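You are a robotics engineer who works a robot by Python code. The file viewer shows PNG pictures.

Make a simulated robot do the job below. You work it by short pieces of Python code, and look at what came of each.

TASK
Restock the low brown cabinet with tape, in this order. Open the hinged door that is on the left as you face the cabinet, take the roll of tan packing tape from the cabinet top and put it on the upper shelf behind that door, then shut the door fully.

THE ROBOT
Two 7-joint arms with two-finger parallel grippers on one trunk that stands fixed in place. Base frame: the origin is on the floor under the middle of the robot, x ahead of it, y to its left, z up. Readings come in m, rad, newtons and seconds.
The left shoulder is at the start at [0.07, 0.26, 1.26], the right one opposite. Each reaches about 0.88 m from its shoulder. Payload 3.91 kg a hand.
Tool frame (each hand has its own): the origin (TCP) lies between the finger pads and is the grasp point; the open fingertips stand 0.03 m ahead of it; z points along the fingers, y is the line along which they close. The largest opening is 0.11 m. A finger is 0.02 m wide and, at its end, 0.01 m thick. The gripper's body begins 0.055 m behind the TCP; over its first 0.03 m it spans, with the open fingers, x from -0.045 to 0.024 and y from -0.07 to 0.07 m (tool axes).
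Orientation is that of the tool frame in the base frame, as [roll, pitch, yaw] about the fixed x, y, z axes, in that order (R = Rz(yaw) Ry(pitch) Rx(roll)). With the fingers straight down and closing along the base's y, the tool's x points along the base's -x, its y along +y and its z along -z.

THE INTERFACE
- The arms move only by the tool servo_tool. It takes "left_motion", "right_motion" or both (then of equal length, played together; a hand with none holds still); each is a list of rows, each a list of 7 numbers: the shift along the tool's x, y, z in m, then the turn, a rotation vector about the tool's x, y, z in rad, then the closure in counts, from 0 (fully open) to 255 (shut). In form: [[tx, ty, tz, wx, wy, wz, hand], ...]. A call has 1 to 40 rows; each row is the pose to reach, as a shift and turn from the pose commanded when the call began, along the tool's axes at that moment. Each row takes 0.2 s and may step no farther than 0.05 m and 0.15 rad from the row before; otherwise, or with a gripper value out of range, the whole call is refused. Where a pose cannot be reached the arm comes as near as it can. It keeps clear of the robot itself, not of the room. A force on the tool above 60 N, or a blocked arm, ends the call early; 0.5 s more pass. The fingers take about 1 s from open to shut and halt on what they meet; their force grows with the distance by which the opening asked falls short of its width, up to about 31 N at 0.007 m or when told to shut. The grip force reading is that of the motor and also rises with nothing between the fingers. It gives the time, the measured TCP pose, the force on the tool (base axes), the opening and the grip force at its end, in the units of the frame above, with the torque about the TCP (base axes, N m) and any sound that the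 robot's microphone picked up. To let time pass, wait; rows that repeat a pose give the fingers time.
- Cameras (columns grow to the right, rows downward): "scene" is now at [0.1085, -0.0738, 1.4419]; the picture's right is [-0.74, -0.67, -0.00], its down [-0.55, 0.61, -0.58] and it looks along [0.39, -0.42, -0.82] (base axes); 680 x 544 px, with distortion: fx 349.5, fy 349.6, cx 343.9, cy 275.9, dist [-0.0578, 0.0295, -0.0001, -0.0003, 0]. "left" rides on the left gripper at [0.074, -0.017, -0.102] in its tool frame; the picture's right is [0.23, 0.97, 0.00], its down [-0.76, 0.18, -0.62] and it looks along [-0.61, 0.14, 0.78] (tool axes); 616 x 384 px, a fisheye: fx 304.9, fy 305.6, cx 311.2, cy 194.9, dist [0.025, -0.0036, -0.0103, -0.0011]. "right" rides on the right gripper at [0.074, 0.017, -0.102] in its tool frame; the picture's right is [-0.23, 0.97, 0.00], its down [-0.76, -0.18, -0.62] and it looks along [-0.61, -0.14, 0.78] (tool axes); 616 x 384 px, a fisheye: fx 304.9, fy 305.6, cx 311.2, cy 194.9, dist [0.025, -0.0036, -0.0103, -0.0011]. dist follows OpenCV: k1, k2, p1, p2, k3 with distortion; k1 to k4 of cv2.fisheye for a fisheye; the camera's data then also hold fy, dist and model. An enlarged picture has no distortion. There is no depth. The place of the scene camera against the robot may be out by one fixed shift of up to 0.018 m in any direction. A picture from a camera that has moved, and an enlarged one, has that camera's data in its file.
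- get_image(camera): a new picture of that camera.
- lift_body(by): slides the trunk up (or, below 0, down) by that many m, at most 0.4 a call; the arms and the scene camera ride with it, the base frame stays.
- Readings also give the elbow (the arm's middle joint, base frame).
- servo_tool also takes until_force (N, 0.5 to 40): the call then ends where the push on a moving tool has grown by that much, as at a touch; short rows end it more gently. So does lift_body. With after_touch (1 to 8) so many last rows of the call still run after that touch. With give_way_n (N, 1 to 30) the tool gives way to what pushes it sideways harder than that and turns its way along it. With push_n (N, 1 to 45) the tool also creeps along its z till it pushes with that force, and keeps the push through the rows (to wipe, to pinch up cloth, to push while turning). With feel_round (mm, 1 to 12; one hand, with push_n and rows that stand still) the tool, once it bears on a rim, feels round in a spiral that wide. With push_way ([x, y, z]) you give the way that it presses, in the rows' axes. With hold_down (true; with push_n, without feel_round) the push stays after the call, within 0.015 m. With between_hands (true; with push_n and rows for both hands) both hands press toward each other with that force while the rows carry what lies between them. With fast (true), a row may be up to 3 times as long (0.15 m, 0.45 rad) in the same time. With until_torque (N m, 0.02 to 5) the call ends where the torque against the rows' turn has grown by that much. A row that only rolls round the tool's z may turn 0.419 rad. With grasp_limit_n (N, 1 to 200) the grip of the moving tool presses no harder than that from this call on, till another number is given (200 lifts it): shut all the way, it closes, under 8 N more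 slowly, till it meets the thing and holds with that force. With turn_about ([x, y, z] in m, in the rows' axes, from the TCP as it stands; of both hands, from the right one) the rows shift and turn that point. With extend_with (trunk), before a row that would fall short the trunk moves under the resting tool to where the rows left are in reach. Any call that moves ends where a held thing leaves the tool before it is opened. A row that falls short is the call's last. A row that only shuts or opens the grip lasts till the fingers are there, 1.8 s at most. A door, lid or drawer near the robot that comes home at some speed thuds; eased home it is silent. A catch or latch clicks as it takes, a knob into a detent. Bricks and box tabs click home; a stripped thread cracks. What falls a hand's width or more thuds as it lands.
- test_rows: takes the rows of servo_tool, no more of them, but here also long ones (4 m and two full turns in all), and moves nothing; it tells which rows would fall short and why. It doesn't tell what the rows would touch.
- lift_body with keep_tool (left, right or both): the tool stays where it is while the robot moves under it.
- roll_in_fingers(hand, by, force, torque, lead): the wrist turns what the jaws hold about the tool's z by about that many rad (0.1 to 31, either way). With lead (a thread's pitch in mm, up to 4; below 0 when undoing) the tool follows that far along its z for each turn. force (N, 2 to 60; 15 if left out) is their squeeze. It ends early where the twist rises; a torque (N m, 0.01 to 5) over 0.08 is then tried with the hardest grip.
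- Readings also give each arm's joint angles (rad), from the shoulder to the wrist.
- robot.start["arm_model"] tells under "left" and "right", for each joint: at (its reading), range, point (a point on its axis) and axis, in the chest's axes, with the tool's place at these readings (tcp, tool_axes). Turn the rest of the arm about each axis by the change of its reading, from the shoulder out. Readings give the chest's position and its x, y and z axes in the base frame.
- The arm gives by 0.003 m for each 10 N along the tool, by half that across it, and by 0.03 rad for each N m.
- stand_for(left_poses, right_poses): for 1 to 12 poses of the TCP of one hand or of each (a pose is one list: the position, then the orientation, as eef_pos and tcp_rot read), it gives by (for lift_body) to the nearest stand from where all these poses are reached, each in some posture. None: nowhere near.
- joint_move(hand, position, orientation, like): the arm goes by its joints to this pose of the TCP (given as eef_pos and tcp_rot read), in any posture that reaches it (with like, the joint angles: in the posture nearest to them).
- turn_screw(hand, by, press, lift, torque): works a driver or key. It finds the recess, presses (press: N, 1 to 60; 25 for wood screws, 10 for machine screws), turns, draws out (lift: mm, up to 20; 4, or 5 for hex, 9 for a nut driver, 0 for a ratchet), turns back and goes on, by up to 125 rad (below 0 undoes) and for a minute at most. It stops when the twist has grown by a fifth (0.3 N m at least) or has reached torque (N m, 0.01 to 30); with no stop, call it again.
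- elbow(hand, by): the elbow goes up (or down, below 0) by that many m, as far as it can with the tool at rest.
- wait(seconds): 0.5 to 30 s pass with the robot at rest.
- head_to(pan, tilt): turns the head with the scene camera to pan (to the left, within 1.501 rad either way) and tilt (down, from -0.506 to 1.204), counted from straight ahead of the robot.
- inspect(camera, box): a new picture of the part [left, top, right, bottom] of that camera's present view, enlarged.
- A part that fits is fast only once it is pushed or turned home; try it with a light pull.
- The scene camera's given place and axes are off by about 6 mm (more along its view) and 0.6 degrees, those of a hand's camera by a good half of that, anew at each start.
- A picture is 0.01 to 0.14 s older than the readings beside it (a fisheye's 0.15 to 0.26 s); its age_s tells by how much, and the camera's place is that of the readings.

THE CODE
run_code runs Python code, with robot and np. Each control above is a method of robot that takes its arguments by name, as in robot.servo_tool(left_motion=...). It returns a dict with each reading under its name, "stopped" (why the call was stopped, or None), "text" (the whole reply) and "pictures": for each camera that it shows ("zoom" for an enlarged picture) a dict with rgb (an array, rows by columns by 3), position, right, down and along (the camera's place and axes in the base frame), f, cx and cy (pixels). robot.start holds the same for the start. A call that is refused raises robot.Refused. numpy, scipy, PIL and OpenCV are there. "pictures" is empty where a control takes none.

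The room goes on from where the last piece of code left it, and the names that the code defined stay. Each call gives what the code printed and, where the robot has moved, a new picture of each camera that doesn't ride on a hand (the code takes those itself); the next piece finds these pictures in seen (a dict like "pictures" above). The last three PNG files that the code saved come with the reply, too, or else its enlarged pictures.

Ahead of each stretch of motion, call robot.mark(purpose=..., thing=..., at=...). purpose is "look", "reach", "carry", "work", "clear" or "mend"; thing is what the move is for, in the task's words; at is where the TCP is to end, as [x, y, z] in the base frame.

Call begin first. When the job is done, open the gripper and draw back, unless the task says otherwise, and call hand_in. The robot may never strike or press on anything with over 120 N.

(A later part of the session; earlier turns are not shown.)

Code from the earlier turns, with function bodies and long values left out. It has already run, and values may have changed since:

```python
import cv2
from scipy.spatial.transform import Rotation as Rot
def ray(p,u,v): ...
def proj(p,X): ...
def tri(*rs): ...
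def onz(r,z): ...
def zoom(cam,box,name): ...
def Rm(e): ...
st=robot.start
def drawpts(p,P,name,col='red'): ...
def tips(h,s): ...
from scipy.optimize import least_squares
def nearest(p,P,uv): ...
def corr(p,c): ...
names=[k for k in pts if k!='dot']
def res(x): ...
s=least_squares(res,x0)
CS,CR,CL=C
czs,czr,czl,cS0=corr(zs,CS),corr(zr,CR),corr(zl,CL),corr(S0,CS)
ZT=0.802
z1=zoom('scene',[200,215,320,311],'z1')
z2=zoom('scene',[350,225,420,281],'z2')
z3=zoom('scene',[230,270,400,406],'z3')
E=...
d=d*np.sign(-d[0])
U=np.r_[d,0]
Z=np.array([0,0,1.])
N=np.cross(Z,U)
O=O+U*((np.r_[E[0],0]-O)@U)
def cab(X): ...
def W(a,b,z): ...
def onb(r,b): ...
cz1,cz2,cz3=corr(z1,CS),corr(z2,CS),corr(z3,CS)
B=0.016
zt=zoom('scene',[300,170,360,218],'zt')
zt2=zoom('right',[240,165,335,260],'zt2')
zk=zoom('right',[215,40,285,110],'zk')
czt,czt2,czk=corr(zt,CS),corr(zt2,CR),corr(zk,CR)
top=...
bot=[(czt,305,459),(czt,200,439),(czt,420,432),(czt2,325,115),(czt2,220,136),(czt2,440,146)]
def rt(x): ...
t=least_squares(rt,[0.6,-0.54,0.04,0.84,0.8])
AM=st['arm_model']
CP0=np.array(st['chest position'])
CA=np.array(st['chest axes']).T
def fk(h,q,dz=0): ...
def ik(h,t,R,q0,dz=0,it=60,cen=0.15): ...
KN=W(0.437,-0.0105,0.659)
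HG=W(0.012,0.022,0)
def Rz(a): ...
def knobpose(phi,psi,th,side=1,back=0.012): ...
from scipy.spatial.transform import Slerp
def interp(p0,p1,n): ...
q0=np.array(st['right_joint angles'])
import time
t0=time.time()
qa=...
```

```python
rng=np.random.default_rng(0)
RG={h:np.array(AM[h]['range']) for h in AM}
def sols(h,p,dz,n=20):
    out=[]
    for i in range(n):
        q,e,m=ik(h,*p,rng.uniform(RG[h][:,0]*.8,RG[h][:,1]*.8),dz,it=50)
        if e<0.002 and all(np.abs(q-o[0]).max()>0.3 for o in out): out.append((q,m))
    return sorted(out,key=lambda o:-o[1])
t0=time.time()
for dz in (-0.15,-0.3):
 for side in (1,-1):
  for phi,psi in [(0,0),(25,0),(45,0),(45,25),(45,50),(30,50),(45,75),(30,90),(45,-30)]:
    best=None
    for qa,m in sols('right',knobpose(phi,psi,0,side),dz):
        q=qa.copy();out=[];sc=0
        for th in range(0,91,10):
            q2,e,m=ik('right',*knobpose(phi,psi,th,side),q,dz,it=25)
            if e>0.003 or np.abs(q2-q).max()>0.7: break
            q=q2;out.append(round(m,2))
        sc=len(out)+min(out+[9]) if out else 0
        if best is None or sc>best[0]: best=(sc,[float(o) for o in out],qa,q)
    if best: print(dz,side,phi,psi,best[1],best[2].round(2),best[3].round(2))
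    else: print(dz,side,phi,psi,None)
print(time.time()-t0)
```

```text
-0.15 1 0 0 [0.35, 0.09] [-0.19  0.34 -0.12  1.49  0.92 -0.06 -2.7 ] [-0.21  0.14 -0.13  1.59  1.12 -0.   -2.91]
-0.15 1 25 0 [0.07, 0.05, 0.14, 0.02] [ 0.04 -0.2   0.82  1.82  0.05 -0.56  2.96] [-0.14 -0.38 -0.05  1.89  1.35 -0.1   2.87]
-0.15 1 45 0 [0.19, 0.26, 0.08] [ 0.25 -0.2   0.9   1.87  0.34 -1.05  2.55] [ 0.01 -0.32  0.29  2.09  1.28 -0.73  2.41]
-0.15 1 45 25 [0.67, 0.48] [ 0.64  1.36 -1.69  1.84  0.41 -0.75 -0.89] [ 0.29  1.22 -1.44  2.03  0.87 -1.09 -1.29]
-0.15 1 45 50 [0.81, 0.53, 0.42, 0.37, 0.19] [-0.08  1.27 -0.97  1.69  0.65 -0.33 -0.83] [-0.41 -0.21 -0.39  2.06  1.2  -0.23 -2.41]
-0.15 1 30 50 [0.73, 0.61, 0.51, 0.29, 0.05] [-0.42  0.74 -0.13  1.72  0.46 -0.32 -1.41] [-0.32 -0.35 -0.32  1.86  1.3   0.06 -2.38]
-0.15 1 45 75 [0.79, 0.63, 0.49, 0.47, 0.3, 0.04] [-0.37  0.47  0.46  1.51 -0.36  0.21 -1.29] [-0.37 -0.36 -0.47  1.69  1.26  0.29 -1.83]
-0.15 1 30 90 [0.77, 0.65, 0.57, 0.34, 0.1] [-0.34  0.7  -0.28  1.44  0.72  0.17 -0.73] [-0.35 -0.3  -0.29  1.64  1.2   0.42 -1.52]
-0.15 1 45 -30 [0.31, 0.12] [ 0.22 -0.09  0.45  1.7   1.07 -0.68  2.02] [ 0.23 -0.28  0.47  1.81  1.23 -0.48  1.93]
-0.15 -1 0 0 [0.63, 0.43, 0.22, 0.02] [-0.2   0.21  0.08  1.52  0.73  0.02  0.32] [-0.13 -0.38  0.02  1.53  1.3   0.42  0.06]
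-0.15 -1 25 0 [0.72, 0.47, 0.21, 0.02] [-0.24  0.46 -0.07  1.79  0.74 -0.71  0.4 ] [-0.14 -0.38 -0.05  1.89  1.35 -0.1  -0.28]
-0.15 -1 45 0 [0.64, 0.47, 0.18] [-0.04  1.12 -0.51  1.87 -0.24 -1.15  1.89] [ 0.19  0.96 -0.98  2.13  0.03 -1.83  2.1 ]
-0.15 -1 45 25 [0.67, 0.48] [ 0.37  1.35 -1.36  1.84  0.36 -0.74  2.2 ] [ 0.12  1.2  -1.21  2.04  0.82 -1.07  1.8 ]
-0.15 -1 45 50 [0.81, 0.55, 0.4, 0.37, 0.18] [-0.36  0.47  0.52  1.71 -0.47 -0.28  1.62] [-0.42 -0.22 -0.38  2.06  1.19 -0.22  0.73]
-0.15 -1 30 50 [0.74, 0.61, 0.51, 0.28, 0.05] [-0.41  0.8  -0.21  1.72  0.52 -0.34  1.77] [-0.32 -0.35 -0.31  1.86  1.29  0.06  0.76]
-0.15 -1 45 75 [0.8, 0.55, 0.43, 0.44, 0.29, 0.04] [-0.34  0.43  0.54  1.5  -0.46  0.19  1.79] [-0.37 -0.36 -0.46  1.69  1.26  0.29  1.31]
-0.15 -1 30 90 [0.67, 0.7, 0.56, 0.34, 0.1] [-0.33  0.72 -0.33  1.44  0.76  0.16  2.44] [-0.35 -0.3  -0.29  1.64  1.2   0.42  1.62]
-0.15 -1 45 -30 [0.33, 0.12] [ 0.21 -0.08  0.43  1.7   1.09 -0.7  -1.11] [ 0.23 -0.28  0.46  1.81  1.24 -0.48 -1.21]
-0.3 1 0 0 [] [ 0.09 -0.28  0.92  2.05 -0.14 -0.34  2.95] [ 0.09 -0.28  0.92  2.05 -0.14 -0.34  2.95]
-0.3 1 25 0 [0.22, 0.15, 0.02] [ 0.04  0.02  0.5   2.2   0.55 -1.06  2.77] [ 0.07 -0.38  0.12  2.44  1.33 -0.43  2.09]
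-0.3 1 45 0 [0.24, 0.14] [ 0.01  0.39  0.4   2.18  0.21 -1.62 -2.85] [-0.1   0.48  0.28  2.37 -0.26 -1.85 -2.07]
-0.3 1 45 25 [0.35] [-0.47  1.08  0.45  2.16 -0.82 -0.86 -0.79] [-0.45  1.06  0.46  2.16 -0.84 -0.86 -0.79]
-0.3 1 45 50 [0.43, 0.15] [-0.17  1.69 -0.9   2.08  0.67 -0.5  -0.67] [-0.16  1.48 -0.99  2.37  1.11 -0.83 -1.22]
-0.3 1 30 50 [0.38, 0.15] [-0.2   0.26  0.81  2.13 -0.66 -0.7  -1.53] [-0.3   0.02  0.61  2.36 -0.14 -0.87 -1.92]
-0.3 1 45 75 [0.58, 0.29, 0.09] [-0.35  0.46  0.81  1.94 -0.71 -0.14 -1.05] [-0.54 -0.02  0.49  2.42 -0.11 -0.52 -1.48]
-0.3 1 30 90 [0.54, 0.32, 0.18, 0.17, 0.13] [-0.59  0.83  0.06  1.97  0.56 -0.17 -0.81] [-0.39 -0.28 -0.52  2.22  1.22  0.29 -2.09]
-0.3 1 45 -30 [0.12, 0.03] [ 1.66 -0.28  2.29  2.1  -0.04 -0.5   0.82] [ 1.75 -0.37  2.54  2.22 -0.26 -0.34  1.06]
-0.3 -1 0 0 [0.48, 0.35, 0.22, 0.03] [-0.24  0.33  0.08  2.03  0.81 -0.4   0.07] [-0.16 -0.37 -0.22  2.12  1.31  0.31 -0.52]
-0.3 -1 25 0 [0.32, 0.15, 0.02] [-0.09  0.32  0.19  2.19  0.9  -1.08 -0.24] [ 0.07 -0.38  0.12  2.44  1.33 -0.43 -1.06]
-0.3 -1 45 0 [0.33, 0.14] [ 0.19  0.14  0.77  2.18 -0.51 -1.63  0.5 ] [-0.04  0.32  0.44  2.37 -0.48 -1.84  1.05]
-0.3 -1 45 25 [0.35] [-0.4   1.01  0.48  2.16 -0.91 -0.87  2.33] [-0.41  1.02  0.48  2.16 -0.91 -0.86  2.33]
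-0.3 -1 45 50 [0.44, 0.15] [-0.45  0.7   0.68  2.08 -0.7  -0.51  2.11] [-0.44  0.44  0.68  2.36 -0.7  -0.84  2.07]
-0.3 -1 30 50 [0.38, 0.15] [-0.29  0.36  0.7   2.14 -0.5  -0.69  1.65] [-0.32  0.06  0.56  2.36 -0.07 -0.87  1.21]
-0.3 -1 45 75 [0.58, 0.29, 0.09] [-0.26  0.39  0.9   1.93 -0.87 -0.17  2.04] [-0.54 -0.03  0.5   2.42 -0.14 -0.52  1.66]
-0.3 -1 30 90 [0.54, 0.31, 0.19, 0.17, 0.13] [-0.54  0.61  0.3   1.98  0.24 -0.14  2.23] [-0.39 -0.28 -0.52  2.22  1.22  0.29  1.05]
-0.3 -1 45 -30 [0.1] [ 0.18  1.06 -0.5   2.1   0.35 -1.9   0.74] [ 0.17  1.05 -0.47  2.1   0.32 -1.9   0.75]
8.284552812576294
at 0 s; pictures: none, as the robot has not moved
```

```python
def pl(p): return list(map(float,np.r_[p[0],Rot.from_matrix(p[1]).as_euler('xyz')]))
import warnings; warnings.filterwarnings('ignore')
for dz in (-0.1,-0.2,-0.3,-0.4):
  for phi,psi in [(60,0),(60,30),(65,60),(70,90),(90,90),(100,90)]:
    row=[]
    for th in (45,60,70,80,90):
        so=sols('right',knobpose(phi,psi,th,1),dz,n=14)
        row.append('%.2f'%so[0][1] if so else ' -- ')
        if so: ql=so[0][0]
    print(dz,phi,psi,row,ql.round(2))
for phi,psi in [(60,0),(60,30),(65,60),(70,90),(90,90),(100,90)]:
    for th in (60,70,80):
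        r=robot.stand_for(right_poses=[pl(knobpose(phi,psi,th,1))]); print(phi,psi,th,r['text'])
```

```text
-0.1 60 0 ['0.11', '0.17', ' -- ', ' -- ', ' -- '] [ 1.36 -0.15 -2.35  1.58 -1.29  0.02  2.04]
-0.1 60 30 ['0.07', ' -- ', ' -- ', ' -- ', ' -- '] [-0.3  -0.33 -0.29  2.02  1.33 -0.56 -2.76]
-0.1 65 60 ['0.43', '0.02', ' -- ', ' -- ', ' -- '] [-0.3  -0.38 -0.57  1.59  1.29 -0.   -1.91]
-0.1 70 90 ['0.44', '0.04', ' -- ', ' -- ', ' -- '] [-0.3  -0.36 -0.46  1.25  1.15  0.6  -1.39]
-0.1 90 90 ['0.63', '0.31', '0.03', ' -- ', ' -- '] [-0.23 -0.37 -0.57  1.14  1.11  0.59 -1.41]
-0.1 100 90 ['0.68', '0.45', '0.20', ' -- ', ' -- '] [-0.26 -0.21 -0.71  1.27  1.03  0.47 -1.44]
-0.2 60 0 ['0.12', '0.22', '0.14', ' -- ', ' -- '] [ 1.62 -0.26 -2.29  1.55 -1.27  0.38  2.16]
-0.2 60 30 [' -- ', ' -- ', ' -- ', ' -- ', ' -- '] [ 1.62 -0.26 -2.29  1.55 -1.27  0.38  2.16]
-0.2 65 60 ['0.21', ' -- ', ' -- ', ' -- ', ' -- '] [-0.51 -0.09 -0.53  2.31  1.08 -0.37 -2.29]
-0.2 70 90 ['0.50', '0.12', ' -- ', ' -- ', ' -- '] [-0.4  -0.28 -0.67  1.72  1.16  0.43 -1.74]
-0.2 90 90 ['0.46', '0.41', '0.12', ' -- ', ' -- '] [-0.32 -0.28 -0.78  1.62  1.13  0.38 -1.75]
-0.2 100 90 ['0.46', '0.55', '0.26', ' -- ', ' -- '] [-0.33 -0.14 -0.83  1.73  1.02  0.27 -1.77]
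-0.3 60 0 [' -- ', '0.27', '0.16', ' -- ', ' -- '] [ 1.89 -0.24 -2.23  1.74 -1.22  0.55  2.23]
-0.3 60 30 [' -- ', ' -- ', ' -- ', ' -- ', ' -- '] [ 1.89 -0.24 -2.23  1.74 -1.22  0.55  2.23]
-0.3 65 60 [' -- ', ' -- ', ' -- ', ' -- ', ' -- '] [ 1.89 -0.24 -2.23  1.74 -1.22  0.55  2.23]
-0.3 70 90 ['0.13', '0.12', ' -- ', ' -- ', ' -- '] [-0.41 -0.28 -0.83  2.07  1.17  0.34 -2.1 ]
-0.3 90 90 ['0.10', '0.27', '0.11', ' -- ', ' -- '] [-0.32 -0.29 -0.91  1.96  1.15  0.27 -2.1 ]
-0.3 100 90 ['0.11', '0.20', '0.24', ' -- ', ' -- '] [-0.33 -0.16 -0.94  2.07  1.06  0.13 -2.1 ]
-0.4 60 0 [' -- ', '0.30', '0.19', ' -- ', ' -- '] [ 2.15 -0.21 -2.18  1.82 -1.18  0.76  2.21]
-0.4 60 30 [' -- ', ' -- ', ' -- ', ' -- ', ' -- '] [ 2.15 -0.21 -2.18  1.82 -1.18  0.76  2.21]
-0.4 65 60 [' -- ', ' -- ', ' -- ', ' -- ', ' -- '] [ 2.15 -0.21 -2.18  1.82 -1.18  0.76  2.21]
-0.4 70 90 [' -- ', '0.04', ' -- ', ' -- ', ' -- '] [-0.34 -0.36 -0.99  2.35  1.19  0.3  -2.52]
-0.4 90 90 [' -- ', ' -- ', '0.02', ' -- ', ' -- '] [-0.26 -0.38 -1.04  2.23  1.19  0.2  -2.48]
-0.4 100 90 [' -- ', ' -- ', '0.12', ' -- ', ' -- '] [-0.28 -0.28 -1.05  2.34  1.1   0.02 -2.5 ]
60 0 60 by: 0.0
60 0 70 by: None
60 0 80 by: None
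60 30 60 by: -0.6
60 30 70 by: None
60 30 80 by: None
65 60 60 by: 0.0
65 60 70 by: 0.0
65 60 80 by: None
70 90 60 by: None
70 90 70 by: None
70 90 80 by: None
90 90 60 by: -0.1
90 90 70 by: None
90 90 80 by: None
100 90 60 by: -0.1
100 90 70 by: -0.2
100 90 80 by: None
at 0 s; pictures: scene
```

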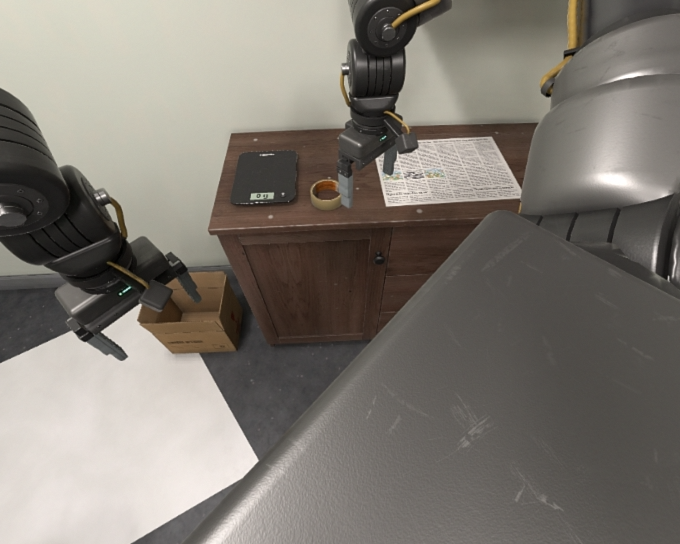

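```python
def handR(head,pitch,roll=0):
    h,p=np.radians([head,pitch]); f=np.array([np.cos(h),np.sin(h),0])
    z=np.cos(p)*f-np.sin(p)*Z; x=np.sin(p)*f+np.cos(p)*Z
    return np.array([x,np.cross(z,x),z]).T@Rz(np.radians(roll))
def rows_from(p0,poses,grips):
    if np.isscalar(grips): grips=[grips]*len(poses)
    return [list(map(float,np.r_[p0[1].T@(p[0]-p0[0]),Rot.from_matrix(p0[1].T@p[1]).as_rotvec(),round(float(g))])) for p,g in zip(poses,grips)]
def pose(s,h='right'): return np.array(s[h+'_eef_pos']),Rm(s[h+'_tcp_rot'])
def grid(x,y,z,d=0.01):
    ax=[np.linspace(a,b,max(2,int(abs(b-a)/d)+1)) for a,b in (x,y,z)]
    return np.array(np.meshgrid(*ax)).reshape(3,-1).T
def parts(w):
    f=lambda s:np.vstack([grid((-.01,.01),(s*w/2,s*(w/2+.01)),(0,.03),.004),grid((-.012,.012),(s*w/2,s*(w/2+.016)),(-.055,0),.004)])
    cy=np.array([[.047*np.cos(a),.047*np.sin(a),z] for a in np.linspace(0,6.28,16) for z in np.linspace(-.12,-.235,10)])
    return {'f-':f(-1),'f+':f(1),'body':grid((-.045,.026),(-.075,.075),(-.055,-.12)),'cam':grid((.055,.115),(-.01,.047),(-.14,-.087)),'wrist':cy}
def sdbox(P,lo,hi):
    lo,hi=np.array(lo),np.array(hi);q=np.abs(P-(lo+hi)/2)-(hi-lo)/2
    return np.linalg.norm(np.maximum(q,0),axis=1)+np.minimum(q.max(1),0)
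CB=np.array([U,N,Z]).T
def todoor(P,th): return (((P-HG)@Rz(np.radians(th)).T+HG)-O)@CB
def sddoor(P,th): return sdbox(todoor(P,th),(0.009,0.014,0.07),(0.465,0.034,0.777))
def sdknob(P,th): return sdbox(todoor(P,th),(0.42,-0.018,0.642),(0.454,0.014,0.676))
def sdcab(P):
    Q=(P-O)@CB
    return np.min([sdbox(Q,(0,0,0.777),(1.4,.42,.802)),sdbox(Q,(0.467,.014,0.07),(1.4,.42,.78)),sdbox(Q,(0.455,.034,0.07),(.48,.42,.78)),sdbox(Q,(0.67,-.018,0.64),(.72,.02,.68))],axis=0)
def clear(p,w,th):
    o={}
    for k,P in parts(w).items():
        P=P@p[1].T+p[0]; o[k]=tuple(int(1000*x) for x in (sddoor(P,th).min(),sdknob(P,th).min(),sdcab(P).min()))
    return o
def Wd(a,b,z,th): return HG+Rz(-np.radians(th))@(W(a,b,z)-HG)
for ph,ps in [(35,60),(40,65)]: print(clear(knobpose(ph,ps,0),0.034,0))
DZ=-0.17
pR,pL=pose(st),pose(st,'left'); PARK=(np.array([0.40,0.25,pL[0][2]]),pL[1])
up=lambda p:(p[0]-[0,0,DZ],p[1])
for ph,ps in [(35,45),(35,60),(40,65),(40,80)]:
    path=[knobpose(ph,ps,0,back=0.10)]+[knobpose(ph,ps,th) for th in (0,10,20,25,30,35,40,45)]
    path=interp(pR,up(path[0]),3)+[up(p) for p in path[1:]]
    r=robot.test_rows(right_motion=rows_from(pR,path,0),left_motion=rows_from(pL,[PARK]*len(path),0)); print(ph,ps,r['text'])
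```

```text
{'f-': (4, -4, 36), 'f+': (4, -4, 17), 'body': (64, 47, 55), 'cam': (92, 89, 39), 'wrist': (122, 116, 104)}
{'f-': (4, -3, 33), 'f+': (4, -3, 20), 'body': (59, 46, 50), 'cam': (90, 89, 26), 'wrist': (119, 116, 95)}
35 45 left hand would fall short: row 1, 2, 3, 4, 5, 6, 7, 8, 9, 10, 11 (row 1: joint 7 at its end (1 is at the shoulder); short by 0.033 m and 0.0 rad; the last pose is in reach with the trunk moved by 0.15 m; with extend_with the robot looks for a place from which the rows are in reach)
right hand would fall short: row 2, 3, 4, 5, 6, 7, 8, 9, 10, 11 (row 2: joint 1 at its end (1 is at the shoulder); short by 0.013 m and 0.14 rad; the last pose is in reach with the trunk moved by -0.5 m; with extend_with the robot looks for a place from which the rows are in reach)
35 60 left hand would fall short: row 1, 2, 3, 4, 5, 6, 7, 8, 9, 10, 11 (row 1: joint 7 at its end (1 is at the shoulder); short by 0.033 m and 0.0 rad; the last pose is in reach with the trunk moved by 0.15 m; with extend_with the robot looks for a place from which the rows are in reach)
right hand would fall short: row 2, 3, 4, 5, 6, 7, 8, 9, 10, 11 (row 2: joint 1 at its end (1 is at the shoulder); short by 0.017 m and 0.175 rad; no clear posture reaches the last pose from here; it does with the tool turned by [-0.035, -0.105, 0.244] rad about the base axes; with extend_with the robot looks for a place from which the rows are in reach)
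40 65 left hand would fall short: row 1, 2, 3, 4, 5, 6, 7, 8, 9, 10, 11 (row 1: joint 7 at its end (1 is at the shoulder); short by 0.033 m and 0.0 rad; the last pose is in reach with the trunk moved by 0.15 m; with extend_with the robot looks for a place from which the rows are in reach)
right hand would fall short: row 11 (row 11: the arm would meet the robot's body; short by 0.026 m and 0.052 rad; no clear posture reaches the last pose from here; it does with the tool turned by [0.105, 0.0, 0.244] rad about the base axes; with extend_with the robot looks for a place from which the rows are in reach)
40 80 left hand would fall short: row 1, 2, 3, 4, 5, 6, 7, 8, 9, 10, 11 (row 1: joint 7 at its end (1 is at the shoulder); short by 0.033 m and 0.0 rad; the last pose is in reach with the trunk moved by 0.15 m; with extend_with the robot looks for a place from which the rows are in reach)
right hand would fall short: row 11 (row 11: the arm would meet the robot's body; short by 0.009 m and 0.017 rad; no clear posture reaches the last pose from here; it does with the tool turned by [0.175, 0.122, 0.157] rad about the base axes; with extend_with the robot looks for a place from which the rows are in reach)
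at 0 s; pictures: scene
```

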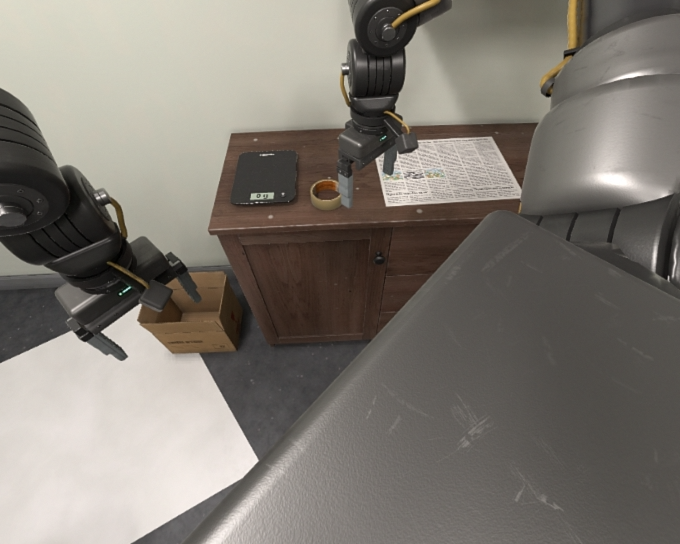

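```python
from scipy.interpolate import CubicSpline
from scipy.spatial.transform import RotationSpline
def ang(a,b): return np.linalg.norm(Rot.from_matrix(a.T@b).as_rotvec())
def dense(keys,n=300):
    d=np.r_[0,np.cumsum([np.hypot(np.linalg.norm(b[0]-a[0]),0.2*ang(a[1],b[1]))+1e-6 for a,b in zip(keys,keys[1:])])]
    cs=CubicSpline(d,[k[0] for k in keys],bc_type='natural');sl=Slerp(d,Rot.from_matrix([k[1] for k in keys]))
    t=np.linspace(0,d[-1],n); t[-1]=d[-1]
    return list(zip(cs(t),sl(t).as_matrix()))
def timed(D,v=0.035,w=0.12,n=None,ein=0.2,eout=0.3):
    c=np.r_[0,np.cumsum([max(np.linalg.norm(b[0]-a[0])/v,ang(a[1],b[1])/w)+1e-9 for a,b in zip(D,D[1:])])]
    if n is None: n=max(2,int(np.ceil(c[-1]/(1-ein/2-eout/2))))
    t=(np.arange(n)+.5)/n; sp=np.minimum(1,np.minimum(t/max(ein,1e-6),(1-t)/max(eout,1e-6))); f=np.cumsum(sp)/sp.sum()*c[-1]; f=np.minimum(f,c[-1])
    P=np.array([p[0] for p in D]); sl=Slerp(c,Rot.from_matrix([p[1] for p in D]))
    return [(np.array([np.interp(x,c,P[:,i]) for i in range(3)]),sl(x).as_matrix()) for x in f]
def minclear(path,ws,ths):
    if np.isscalar(ws): ws=[ws]*len(path)
    if np.isscalar(ths): ths=[ths]*len(path)
    cs=[clear(p,w,t) for p,w,t in zip(path,ws,ths)]
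    return {k:tuple(int(x) for x in np.min([c[k] for c in cs],axis=0)) for k in cs[0]}
PH,PS=40,70
pR2=(pR[0]+[0,0,DZ],pR[1]); PRE=knobpose(PH,PS,0,back=0.085)
mid=interp(pR2,PRE,2)[0]; mid=(mid[0]-0.01*N,mid[1])
A1=timed(dense([pR2,mid,PRE]));print(len(A1),minclear(A1,np.linspace(.11,.065,len(A1)),0))
def tippose(a,b,z,th,rel,pitch=35,w=0.11):
    R=handR(44.66-th+rel,pitch); return Wd(a,b,z,th)-R@np.array([0,-(w/2+0.01),0.025]),R
print(handR(0,35))
TH=33
g=knobpose(PH,PS,TH); k1=knobpose(PH,PS,TH,back=0.06); k4=tippose(0.432,0.05,0.68,TH,12)
i1=interp(k1,k4,3)
k2=(Wd(0.525,0.0,0.685,TH),i1[0][1]); k3=(Wd(0.51,0.09,0.69,TH),i1[1][1])
A2=timed(dense([g,k1,k2,k3,k4]));ws=np.interp(np.linspace(0,1,len(A2)),[0,.55,1],[.06,.06,.11])
print(len(A2),minclear(A2,ws,TH))
ths=np.linspace(TH,85,6);A3=[tippose(0.43,0.034,0.68,t,12+(t-TH)*0.35) for t in ths];print(minclear(A3,.11,ths))
TP=np.array([0.6119,-0.5463,0.825]); Rt=handR(-40,35)
A4=[(W(0.29,-0.13,0.87),handR(-30,35)),(TP-0.09*Rt[:,2],Rt),(TP,Rt)]
PARK=(np.array([0.40,0.25,pL[0][2]]),Rz(0.6)@pL[1])
path=[mid,PRE]+[knobpose(PH,PS,t) for t in (0,11,22,33)]+[k1,k2,k3,k4]+A3+A4
path=[up(p) for p in path]
print(len(path),robot.test_rows(right_motion=rows_from(pR,path,0),left_motion=rows_from(pL,[PARK]*len(path),0))['text'])
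```

```text
24 {'f-': (47, 41, 30), 'f+': (64, 44, 60), 'body': (111, 120, 87), 'cam': (163, 158, 58), 'wrist': (182, 187, 142)}
[[ 0.5736  0.      0.8192]
 [ 0.     -1.      0.    ]
 [ 0.8192  0.     -0.5736]]
25 {'f-': (7, 8, 190), 'f+': (7, 8, 79), 'body': (25, 51, 76), 'cam': (84, 93, 94), 'wrist': (89, 119, 120)}
{'f-': (-4, 17, 204), 'f+': (98, 132, 94), 'body': (16, 68, 88), 'cam': (68, 144, 106), 'wrist': (77, 138, 132)}
19 right hand would fall short: row 10, 14, 15, 16, 17, 18, 19 (row 10: joint 5 at its end (1 is at the shoulder); short by 0.054 m and 3.91 rad; another posture of the arm reaches the last pose; with extend_with the robot looks for a place from which the rows are in reach)
at 0 s; pictures: scene
```

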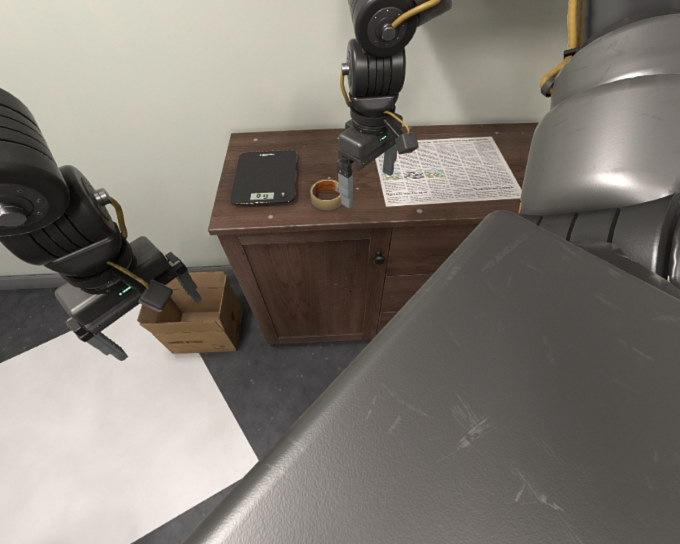

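```python
def rows_from(p0,poses,grips):
    if np.isscalar(grips): grips=[grips]*len(poses)
    out=[];prev=np.zeros(3)
    for p,g in zip(poses,grips):
        rv=Rot.from_matrix(p0[1].T@p[1]).as_rotvec();n=np.linalg.norm(rv)
        if n>1e-6:
            alt=rv*(1-2*np.pi/n)
            if np.linalg.norm(alt-prev)<np.linalg.norm(rv-prev): rv=alt
        prev=rv; out.append(list(map(float,np.r_[p0[1].T@(p[0]-p0[0]),rv,round(float(g))])))
    return out
print(len(path),robot.test_rows(right_motion=rows_from(pR,path,0),left_motion=rows_from(pL,[PARK]*len(path),0))['text'])
q=q0.copy()
for p in [mid,PRE]+[knobpose(PH,PS,t) for t in (0,11,22,33)]+[k1,k2,k3,k4]+A3+A4:
    q,e,m=ik('right',*p,q,DZ); print(q.round(2),round(e,3),round(m,2),fk('right',q,DZ)[2][3].round(2))
```

```text
19 right hand would fall short: row 14, 15, 16, 17, 18, 19 (row 14: the arm would meet the robot's body; short by 0.018 m and 0.035 rad; another posture of the arm reaches the last pose; with extend_with the robot looks for a place from which the rows are in reach)
[-0.98  2.04  0.07  2.35 -0.48 -1.11  1.55] 0.0 0.16 [ 0.23 -0.6   1.16]
[-1.13  1.75  0.15  2.22  1.45 -0.04 -1.16] 0.459 0.02 [ 0.15 -0.63  1.09]
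[-1.13  1.85  0.2   2.01  1.45 -0.34 -0.91] 0.433 0.02 [ 0.18 -0.62  1.11]
[-1.13  2.55  0.82  2.38  1.45  1.99 -0.43] 0.877 0.02 [ 0.37 -0.45  1.21]
[-1.13  2.55  0.77  2.49  1.35  1.99  1.03] 0.855 0.02 [ 0.37 -0.45  1.21]
[-1.13  2.55  0.96  2.49  1.45  1.99  1.56] 0.848 0.02 [ 0.37 -0.45  1.21]
[-1.13  2.55  1.04  2.49  1.45  1.99  2.22] 0.923 0.02 [ 0.37 -0.45  1.22]
[-1.13  2.55  2.55  2.49  1.45  1.99  2.98] 0.826 0.02 [ 0.35 -0.46  1.25]
[-1.13  2.55  2.55  2.49  1.45  1.99  2.98] 0.709 0.02 [ 0.35 -0.46  1.25]
[-1.13  1.76  1.68  2.49  1.45  1.99  2.98] 0.714 0.02 [ 0.16 -0.63  1.14]
[-1.13  1.73  1.92  2.49  1.45  1.99  2.98] 0.675 0.02 [ 0.15 -0.63  1.14]
[-1.13  2.55  2.55  2.49  1.45  1.99  2.98] 0.617 0.02 [ 0.35 -0.46  1.25]
[-1.13  2.55  2.55  2.49  1.45  1.99  2.98] 0.618 0.02 [ 0.35 -0.46  1.25]
[-1.13  2.55  2.55  2.49  1.45  1.99  2.98] 0.636 0.02 [ 0.35 -0.46  1.25]
[-1.13  2.55  2.55  2.49  1.45  1.99  2.98] 0.667 0.02 [ 0.35 -0.46  1.25]
[-1.13  2.55  2.55  2.49  1.45  1.99  2.98] 0.71 0.02 [ 0.35 -0.46  1.25]
[-1.13  1.92  2.55  2.49  1.45  1.99  2.98] 0.587 0.02 [ 0.19 -0.61  1.18]
[-1.13  1.61 -1.29  0.05  1.45 -0.21  2.98] 0.912 0.02 [ 0.06 -0.64  1.08]
[-1.13  2.37  0.43  1.73 -0.7  -0.79 -0.01] 0.014 0.02 [ 0.34 -0.51  1.18]
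at 0 s; pictures: scene
```

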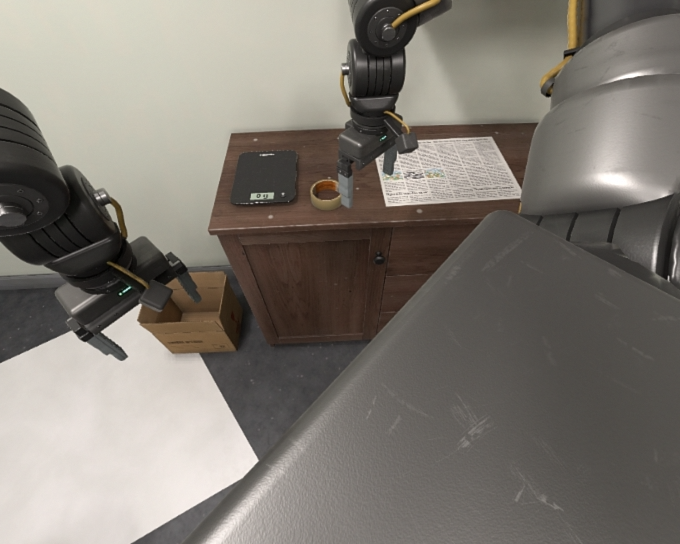

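```python
for DZ in (-0.12,-0.17,-0.22):
  for pitch,relend,zz in [(35,60,.70),(35,80,.70),(20,70,.70),(50,70,.70),(35,80,.74)]:
    ths=np.linspace(TH,85,6);A3=[tippose(0.43,0.034,0.68+(zz-.68)*(t-TH)/(85-TH),t,12+(relend-12)*(t-TH)/(85-TH),35+(pitch-35)*(t-TH)/(85-TH)) for t in ths]
    pR2=(pR[0]+[0,0,DZ],pR[1]);mid=interp(pR2,PRE,2)[0]; mid=(mid[0]-0.01*N,mid[1])
    path=[mid,PRE]+[knobpose(PH,PS,t) for t in (0,11,22,33)]+[k1,k2,k3,k4]+A3+A4
    path=[up(p) for p in path]
    print(DZ,pitch,relend,zz,robot.test_rows(right_motion=rows_from(pR,path,0),left_motion=rows_from(pL,[PARK]*len(path),0))['text'][:170])
```

```text
-0.12 35 60 0.7 right hand would fall short: row 2, 3, 4, 5, 6, 7, 8, 9, 10, 11, 12, 13, 14, 15, 16, 17, 18, 19 (row 2: joint 1 at its end (1 is at the shoulder); short by 0.118 m and 0.
-0.12 35 80 0.7 right hand would fall short: row 2, 3, 4, 5, 6, 7, 8, 9, 10, 11, 12, 13, 14, 15, 16, 17, 18, 19 (row 2: joint 1 at its end (1 is at the shoulder); short by 0.118 m and 0.
-0.12 20 70 0.7 right hand would fall short: row 2, 3, 4, 5, 6, 7, 8, 9, 10, 11, 12, 13, 14, 15, 16, 17, 18, 19 (row 2: joint 1 at its end (1 is at the shoulder); short by 0.118 m and 0.
-0.12 50 70 0.7 right hand would fall short: row 2, 3, 4, 5, 6, 7, 8, 9, 10, 11, 12, 13, 14, 15, 16, 17, 18, 19 (row 2: joint 1 at its end (1 is at the shoulder); short by 0.118 m and 0.
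-0.12 35 80 0.74 right hand would fall short: row 2, 3, 4, 5, 6, 7, 8, 9, 10, 11, 12, 13, 14, 15, 16, 17, 18, 19 (row 2: joint 1 at its end (1 is at the shoulder); short by 0.118 m and 0.
-0.17 35 60 0.7 right hand would fall short: row 16, 17, 18 (row 16: joint 7 at its end (1 is at the shoulder); short by 0.055 m and 0.0 rad; another posture of the arm reaches the last 
-0.17 35 80 0.7 every row is in reach
-0.17 20 70 0.7 right hand would fall short: row 17, 18, 19 (row 17: the arm would meet the robot's body; short by 0.186 m and 0.733 rad; another posture of the arm reaches the last pose
-0.17 50 70 0.7 right hand would fall short: row 17, 18 (row 17: joint 3, 5 at its end (1 is at the shoulder); short by 0.177 m and 0.646 rad; another posture of the arm reaches the last
-0.17 35 80 0.74 right hand would fall short: row 17 (row 17: joint 4 at its end (1 is at the shoulder); short by 0.082 m and 0.367 rad; another posture of the arm reaches the last pose; 
-0.22 35 60 0.7 right hand would fall short: row 14, 16, 17, 18 (row 14: joint 4 at its end (1 is at the shoulder); short by 0.019 m and 0.0 rad; another posture of the arm reaches the l
-0.22 35 80 0.7 right hand would fall short: row 17, 18, 19 (row 17: joint 4 at its end (1 is at the shoulder); short by 0.171 m and 0.733 rad; another posture of the arm reaches the las
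-0.22 20 70 0.7 right hand would fall short: row 17, 18 (row 17: joint 4, 7 at its end (1 is at the shoulder); short by 0.178 m and 0.681 rad; another posture of the arm reaches the last
-0.22 50 70 0.7 right hand would fall short: row 17, 18 (row 17: joint 3, 4 at its end (1 is at the shoulder); short by 0.191 m and 0.716 rad; another posture of the arm reaches the last
-0.22 35 80 0.74 right hand would fall short: row 17, 18 (row 17: joint 4 at its end (1 is at the shoulder); short by 0.193 m and 0.873 rad; another posture of the arm reaches the last po
at 0 s; pictures: scene
```

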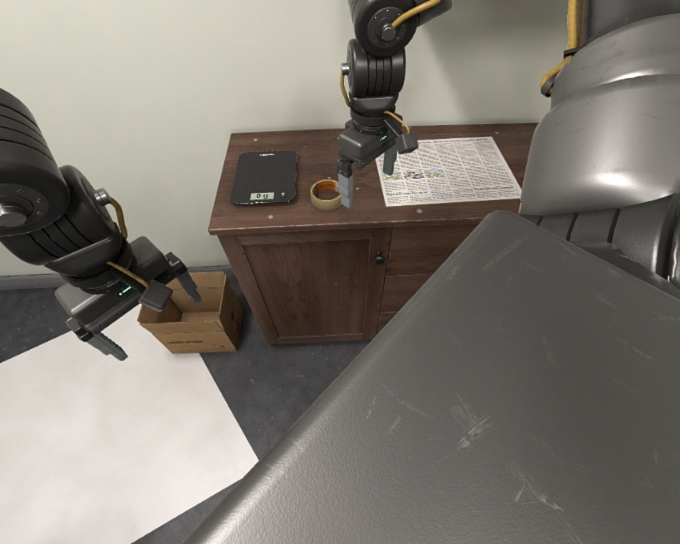

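```python
def trajopt(h,poses,dzs,qs,wm=0.02,ws=0.004):
    n=len(poses);rg=RG[h]
    if np.isscalar(dzs): dzs=[dzs]*n
    def f(x,jac=False):
        Q=x.reshape(n,7);r=[];J=np.zeros((n*6+n*7+(n-1)*7,n*7))
        for i,(q,(t,R),dz) in enumerate(zip(Q,poses,dzs)):
            p,Rt,P,A=fk(h,q,dz); r+=list(np.r_[p-t,0.3*cv2.Rodrigues(Rt@R.T)[0].ravel()])
            J[6*i:6*i+6,7*i:7*i+7]=np.vstack([np.cross(A,p-P).T,0.3*A.T])
        m=(np.maximum(0,Q-rg[:,1]+.7)-np.maximum(0,rg[:,0]+.7-Q)).ravel()
        J[6*n:13*n]=np.diag(wm*2*np.abs(m)); r+=list(wm*m*np.abs(m))
        r+=list(ws*np.diff(Q,axis=0).ravel()); J[13*n:]=ws*(np.eye(7*n,k=7)-np.eye(7*n))[:7*(n-1)]
        return J if jac else np.array(r)
    lo,hi=np.tile(rg[:,0],n),np.tile(rg[:,1],n)
    s=least_squares(f,np.clip(np.ravel(qs),lo+.01,hi-.01),jac=lambda x:f(x,True),bounds=(lo,hi),max_nfev=60)
    return s.x.reshape(n,7),s.cost,np.linalg.norm(s.fun[:6*n].reshape(n,6),axis=1)
def show(h,Q,e,dzs):
    if np.isscalar(dzs): dzs=[dzs]*len(Q)
    for i,(q,ee,dz) in enumerate(zip(Q,e,dzs)):
        P=fk(h,q,dz)[2];print(i,q.round(2),'err %.3f marg %.2f'%(ee,np.minimum(q-RG[h][:,0],RG[h][:,1]-q).min()),'elb',P[3].round(2),'j5',P[4].round(2))
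def bestpath(h,poses,dzs,k=2):
    if np.isscalar(dzs): dzs=[dzs]*len(poses)
    out=[]
    for q,m in sols(h,poses[0],dzs[0],30)[:6]:
        qs=[]
        for p,dz in zip(poses,dzs): q=trajopt(h,[p,p],dz,[q,q])[0][0]; qs.append(q)
        r=trajopt(h,poses,dzs,qs)
        if all(np.abs(r[0]-o[0]).max()>0.3 for o in out): out.append(r)
    out.sort(key=lambda o:o[1])
    for Q,c,e in out[:k]: print('cost',c);show(h,Q,e,dzs)
    return out
DZ=-0.12
ths=np.linspace(TH,85,6);A3=[tippose(0.43,0.034,0.68+.03*(t-TH)/(85-TH),t,12+(75-12)*(t-TH)/(85-TH),35) for t in ths]
A4=[(np.array([0.54,-0.22,0.78]),handR(10,35)),(np.array([0.55,-0.38,0.86]),handR(-20,35)),(TP-0.08*Rt[:,2],Rt),(TP,Rt)]
keys=[PRE]+[knobpose(PH,PS,t) for t in (0,11,22,33)]+[k1,k2,k3,k4]+A3+A4
o=bestpath('right',keys,DZ)
```

```text
cost 0.00011344729832894942
0 [-0.64  0.74 -0.03  1.64  0.41  0.16 -1.03] err 0.000 marg 0.51 elb [-0.07 -0.51  0.9 ] j5 [ 0.1  -0.52  0.74]
1 [-0.4   0.73 -0.1   1.47  0.32  0.14 -1.04] err 0.000 marg 0.75 elb [-0.01 -0.51  0.87] j5 [ 0.17 -0.53  0.73]
2 [-0.51  0.54 -0.13  1.73  0.54 -0.06 -1.26] err 0.000 marg 0.64 elb [-0.06 -0.45  0.84] j5 [ 0.13 -0.42  0.72]
3 [-0.52  0.28 -0.23  1.85  0.78 -0.11 -1.55] err 0.000 marg 0.64 elb [-0.08 -0.36  0.81] j5 [ 0.12 -0.3   0.71]
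4 [-0.47  0.   -0.34  1.84  1.01 -0.   -1.78] err 0.000 marg 0.40 elb [-0.07 -0.25  0.79] j5 [ 0.13 -0.17  0.72]
5 [-0.55 -0.03 -0.42  1.91  1.06  0.07 -1.82] err 0.000 marg 0.37 elb [-0.1  -0.23  0.8 ] j5 [ 0.1  -0.14  0.74]
6 [-0.73  0.5  -0.53  1.97  0.99  0.08 -1.93] err 0.000 marg 0.43 elb [-0.14 -0.43  0.87] j5 [ 0.01 -0.3   0.74]
7 [-0.67  1.09 -0.69  1.88  0.91  0.05 -1.92] err 0.000 marg 0.48 elb [-0.03 -0.59  0.98] j5 [ 0.04 -0.48  0.78]
8 [-0.27  1.39 -0.85  1.86  0.41  0.   -2.1 ] err 0.000 marg 0.66 elb [ 0.06 -0.63  1.05] j5 [ 0.17 -0.56  0.85]
9 [-0.11  1.4  -1.06  1.89  0.46 -0.05 -2.12] err 0.000 marg 0.62 elb [ 0.07 -0.63  1.05] j5 [ 0.17 -0.55  0.85]
10 [ 0.07  1.33 -1.27  2.06  0.5  -0.23 -2.25] err 0.000 marg 0.46 elb [ 0.09 -0.62  1.02] j5 [ 0.16 -0.49  0.84]
11 [ 0.26  1.21 -1.47  2.17  0.54 -0.42 -2.37] err 0.000 marg 0.35 elb [ 0.11 -0.6   0.99] j5 [ 0.17 -0.43  0.84]
12 [ 0.45  1.05 -1.64  2.21  0.58 -0.61 -2.44] err 0.000 marg 0.31 elb [ 0.16 -0.57  0.94] j5 [ 0.2  -0.37  0.83]
13 [ 0.66  0.86 -1.79  2.17  0.59 -0.77 -2.39] err 0.000 marg 0.35 elb [ 0.23 -0.53  0.92] j5 [ 0.25 -0.31  0.83]
14 [ 0.9   0.67 -1.93  2.06  0.47 -0.87 -2.15] err 0.000 marg 0.46 elb [ 0.31 -0.47  0.94] j5 [ 0.31 -0.26  0.84]
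15 [ 1.21  0.81 -2.04  2.08  0.29 -1.09 -1.63] err 0.001 marg 0.43 elb [ 0.33 -0.52  1.03] j5 [ 0.37 -0.32  0.91]
16 [ 1.66  0.86 -2.12  2.14 -1.12 -1.16 -0.  ] err 0.002 marg 0.35 elb [ 0.34 -0.53  1.15] j5 [ 0.42 -0.33  1.04]
17 [ 1.73  0.96 -2.16  1.93 -1.19 -1.03  0.1 ] err 0.001 marg 0.27 elb [ 0.31 -0.56  1.16] j5 [ 0.45 -0.4   1.06]
18 [ 1.56  1.   -2.07  1.65 -0.72 -0.97 -0.42] err 0.000 marg 0.49 elb [ 0.3  -0.56  1.12] j5 [ 0.47 -0.46  1.01]
cost 0.04801836303550007
0 [ 2.77  2.06  2.3   1.57  1.03 -0.04 -0.72] err 0.000 marg 0.20 elb [ 0.02 -0.58  0.95] j5 [ 0.1  -0.53  0.74]
1 [ 2.94  2.14  2.37  1.42  0.81 -0.01 -0.71] err 0.001 marg 0.03 elb [ 0.05 -0.57  0.92] j5 [ 0.17 -0.54  0.72]
2 [ 2.85  2.27  2.33  1.67  1.08 -0.24 -1.  ] err 0.001 marg 0.12 elb [ 0.02 -0.53  0.88] j5 [ 0.13 -0.43  0.71]
3 [ 2.83  2.53  2.32  1.8   1.32 -0.29 -1.37] err 0.001 marg 0.03 elb [-0.01 -0.46  0.83] j5 [ 0.12 -0.31  0.7 ]
4 [ 2.87  2.57  2.18  1.88  1.47 -0.35 -1.46] err 0.071 marg 0.00 elb [-0.   -0.44  0.82] j5 [ 0.11 -0.26  0.72]
5 [ 2.77  2.57  2.18  1.98  1.47 -0.26 -1.51] err 0.090 marg 0.00 elb [-0.04 -0.44  0.83] j5 [ 0.07 -0.25  0.74]
6 [ 2.58  2.48  2.26  1.95  1.31  0.01 -1.87] err 0.001 marg 0.09 elb [-0.08 -0.47  0.87] j5 [ 0.01 -0.3   0.73]
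7 [ 2.61  1.99  2.22  1.87  1.05  0.01 -1.88] err 0.000 marg 0.35 elb [-0.   -0.6   0.98] j5 [ 0.04 -0.48  0.78]
8 [ 2.81  1.76  2.36  1.86  0.39  0.01 -2.11] err 0.001 marg 0.15 elb [ 0.06 -0.63  1.05] j5 [ 0.17 -0.56  0.85]
9 [ 2.81  1.78  2.36  1.9   0.38 -0.04 -2.14] err 0.001 marg 0.15 elb [ 0.06 -0.63  1.04] j5 [ 0.17 -0.55  0.85]
10 [ 2.83  1.87  2.37  2.06  0.34 -0.21 -2.29] err 0.001 marg 0.14 elb [ 0.05 -0.62  1.01] j5 [ 0.16 -0.49  0.84]
11 [ 2.89  2.03  2.39  2.17  0.23 -0.41 -2.42] err 0.001 marg 0.08 elb [ 0.04 -0.59  0.95] j5 [ 0.17 -0.43  0.84]
12 [ 2.97  2.25  2.44  2.21  0.07 -0.6  -2.52] err 0.001 marg 0.00 elb [ 0.05 -0.54  0.89] j5 [ 0.2  -0.37  0.83]
13 [ 2.97  2.56  2.57  2.18 -0.08 -0.73 -2.7 ] err 0.017 marg 0.00 elb [ 0.04 -0.46  0.82] j5 [ 0.22 -0.3   0.81]
14 [ 2.97  2.57  2.57  2.18 -0.11 -0.64 -2.71] err 0.081 marg 0.00 elb [ 0.04 -0.45  0.81] j5 [ 0.22 -0.3   0.81]
15 [ 2.97  2.57  2.57  2.23  0.4  -0.79 -2.84] err 0.105 marg 0.00 elb [ 0.04 -0.45  0.81] j5 [ 0.21 -0.3   0.82]
16 [ 2.97  2.12  2.57  2.34  0.75 -0.97 -2.48] err 0.127 marg 0.00 elb [ 0.06 -0.57  0.93] j5 [ 0.21 -0.4   0.88]
17 [ 2.97  1.75  2.57  2.23  0.62 -1.09 -1.83] err 0.135 marg 0.00 elb [ 0.08 -0.63  1.05] j5 [ 0.23 -0.49  0.94]
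18 [ 2.97  1.78  2.57  2.04  0.51 -0.91 -1.7 ] err 0.166 marg 0.00 elb [ 0.08 -0.63  1.04] j5 [ 0.24 -0.53  0.91]
at 0 s; pictures: none, as the robot has not moved
```

```python
PH,PS=42,68; DZ=-0.13
PRE=knobpose(PH,PS,0,back=0.085)
for seed in ([-0.64,0.74,-0.03,1.64,0.41,0.16,-1.03],[-0.55,1.0,-0.5,1.7,0.8,0,-0.9],[-0.6,0.6,0.5,1.7,-0.2,0,-1.1]):
    qp=trajopt('right',[PRE,PRE],DZ,[seed,seed],wm=0.002)[0][0]
    print(qp.round(2))
    for f in np.linspace(0,1,9):
        p=fk('right',q0+(qp-q0)*f,DZ)[:2];c=clear(p,.11,0);print('  ',cab(p[0]).round(3),{k:min(v) for k,v in c.items()})
    path=[up(fk('right',q0+(qp-q0)*f,DZ)[:2]) for f in np.linspace(0,1,11)[1:]]+[up(knobpose(PH,PS,t)) for t in (0,10,20,30)]
    print(robot.test_rows(right_motion=rows_from(pR,path,0))['text'][:200])
```

```text
[-0.67  0.89 -0.16  1.68  0.54  0.09 -0.95]
   [ 0.378 -0.098  0.898] {'f-': 79, 'f+': 145, 'body': 151, 'cam': 224, 'wrist': 222}
   [ 0.372 -0.09   0.867] {'f-': 41, 'f+': 142, 'body': 108, 'cam': 173, 'wrist': 180}
   [ 0.369 -0.079  0.841] {'f-': 16, 'f+': 133, 'body': 68, 'cam': 115, 'wrist': 137}
   [ 0.372 -0.066  0.818] {'f-': 0, 'f+': 119, 'body': 46, 'cam': 56, 'wrist': 98}
   [ 0.383 -0.053  0.796] {'f-': -11, 'f+': 100, 'body': 28, 'cam': 20, 'wrist': 63}
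   [ 0.402 -0.044  0.771] {'f-': -12, 'f+': 74, 'body': 14, 'cam': 7, 'wrist': 44}
   [ 0.429 -0.043  0.744] {'f-': -8, 'f+': 34, 'body': 16, 'cam': 7, 'wrist': 54}
   [ 0.459 -0.052  0.713] {'f-': 15, 'f+': 21, 'body': 46, 'cam': 28, 'wrist': 87}
   [ 0.49  -0.074  0.68 ] {'f-': 57, 'f+': 54, 'body': 97, 'cam': 53, 'wrist': 137}
every row is in reach
[-0.54  1.07 -0.55  1.64  0.85  0.01 -0.8 ]
   [ 0.378 -0.098  0.898] {'f-': 79, 'f+': 145, 'body': 151, 'cam': 224, 'wrist': 222}
   [ 0.374 -0.085  0.866] {'f-': 36, 'f+': 136, 'body': 107, 'cam': 170, 'wrist': 179}
   [ 0.374 -0.07   0.838] {'f-': 6, 'f+': 121, 'body': 66, 'cam': 111, 'wrist': 135}
   [ 0.38  -0.054  0.813] {'f-': -12, 'f+': 106, 'body': 43, 'cam': 51, 'wrist': 93}
   [ 0.393 -0.04   0.789] {'f-': -12, 'f+': 89, 'body': 21, 'cam': 15, 'wrist': 57}
   [ 0.414 -0.033  0.763] {'f-': -12, 'f+': 55, 'body': 4, 'cam': 7, 'wrist': 38}
   [ 0.438 -0.035  0.736] {'f-': -11, 'f+': 25, 'body': 8, 'cam': 5, 'wrist': 51}
   [ 0.465 -0.048  0.708] {'f-': 18, 'f+': 20, 'body': 43, 'cam': 28, 'wrist': 86}
   [ 0.49  -0.074  0.68 ] {'f-': 57, 'f+': 54, 'body': 97, 'cam': 53, 'wrist': 137}
every row is in reach
[-0.55  0.39  0.55  1.69 -0.34  0.13 -1.37]
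   [ 0.378 -0.098  0.898] {'f-': 79, 'f+': 145, 'body': 151, 'cam': 224, 'wrist': 222}
   [ 0.375 -0.088  0.88 ] {'f-': 49, 'f+': 146, 'body': 120, 'cam': 181, 'wrist': 192}
   [ 0.376 -0.075  0.866] {'f-': 29, 'f+': 136, 'body': 93, 'cam': 121, 'wrist': 158}
   [ 0.383 -0.06   0.851] {'f-': 25, 'f+': 113, 'body': 80, 'cam': 59, 'wrist': 122}
   [ 0.397 -0.046  0.833] {'f-': 27, 'f+': 87, 'body': 62, 'cam': 13, 'wrist': 87}
   [ 0.419 -0.037  0.809] {'f-': 24, 'f+': 66, 'body': 39, 'cam': -8, 'wrist': 57}
   [ 0.444 -0.036  0.775] {'f-': 7, 'f+': 38, 'body': 29, 'cam': -7, 'wrist': 53}
   [ 0.469 -0.048  0.732] {'f-': 8, 'f+': 17, 'body': 49, 'cam': 16, 'wrist': 83}
   [ 0.49  -0.074  0.68 ] {'f-': 57, 'f+': 54, 'body': 97, 'cam': 53, 'wrist': 137}
every row is in reach
at 0 s; pictures: scene
```

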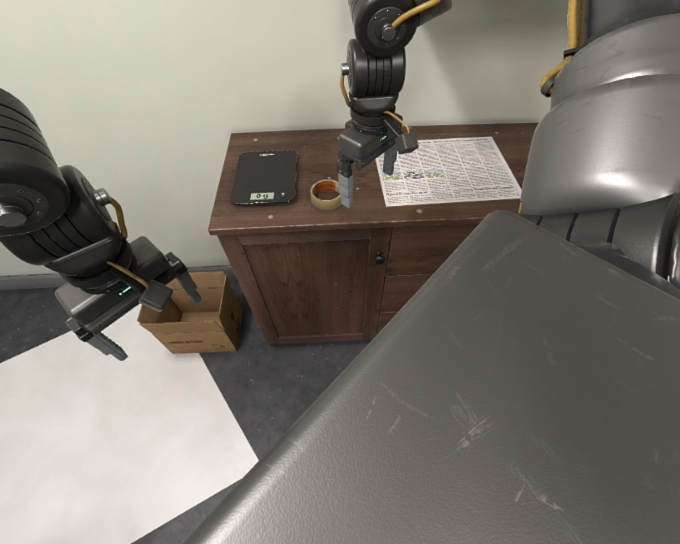

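```python
qp=trajopt('right',[PRE,PRE],DZ,[[-0.62,0.65,0.15,1.68,0.15,0.1,-1.1]]*2,wm=0.002)[0][0]
pR2=(pR[0]+[0,0,DZ],pR[1])
def approach(p0):
    D=[]
    for f in np.linspace(0,1,120):
        D.append((p0[0]+(PRE[0]-p0[0])*f-N*0.02*np.sin(np.pi*f**1.5),Rot.from_matrix(fk('right',q0+(qp-q0)*f,DZ)[1]).as_matrix()))
    D[0]=p0;D[-1]=PRE
    return timed(D,v=0.04,w=0.135,ein=0.12,eout=0.2)
A1=approach(pR2);print(len(A1),minclear(A1,np.linspace(.11,.065,len(A1)),0))
L1=timed(dense([pL,PARK]),n=18,ein=.4,eout=.4);L1+= [L1[-1]]*(len(A1)-18)
path=[up(p) for p in A1+[knobpose(PH,PS,t) for t in (0,10,20,30)]]
print(robot.test_rows(right_motion=rows_from(pR,path,0),left_motion=rows_from(pL,L1+L1[-1:]*4,0))['text'])
pl0=corr(robot.get_image(camera='left')['pictures']['left'],CL)
print('chair feet',onz(ray(pl0,465,80),0),onz(ray(pl0,507,28),0),'fan',onz(ray(pl0,470,190),0))
```

```text
26 {'f-': (56, 41, 37), 'f+': (63, 44, 58), 'body': (72, 119, 42), 'cam': (123, 148, 53), 'wrist': (140, 185, 88)}
every row is in reach
chair feet [0.5413 0.6037 0.    ] [0.2641 0.6933 0.    ] fan [1.044  0.9198 0.    ]
at 0 s; pictures: scene
```

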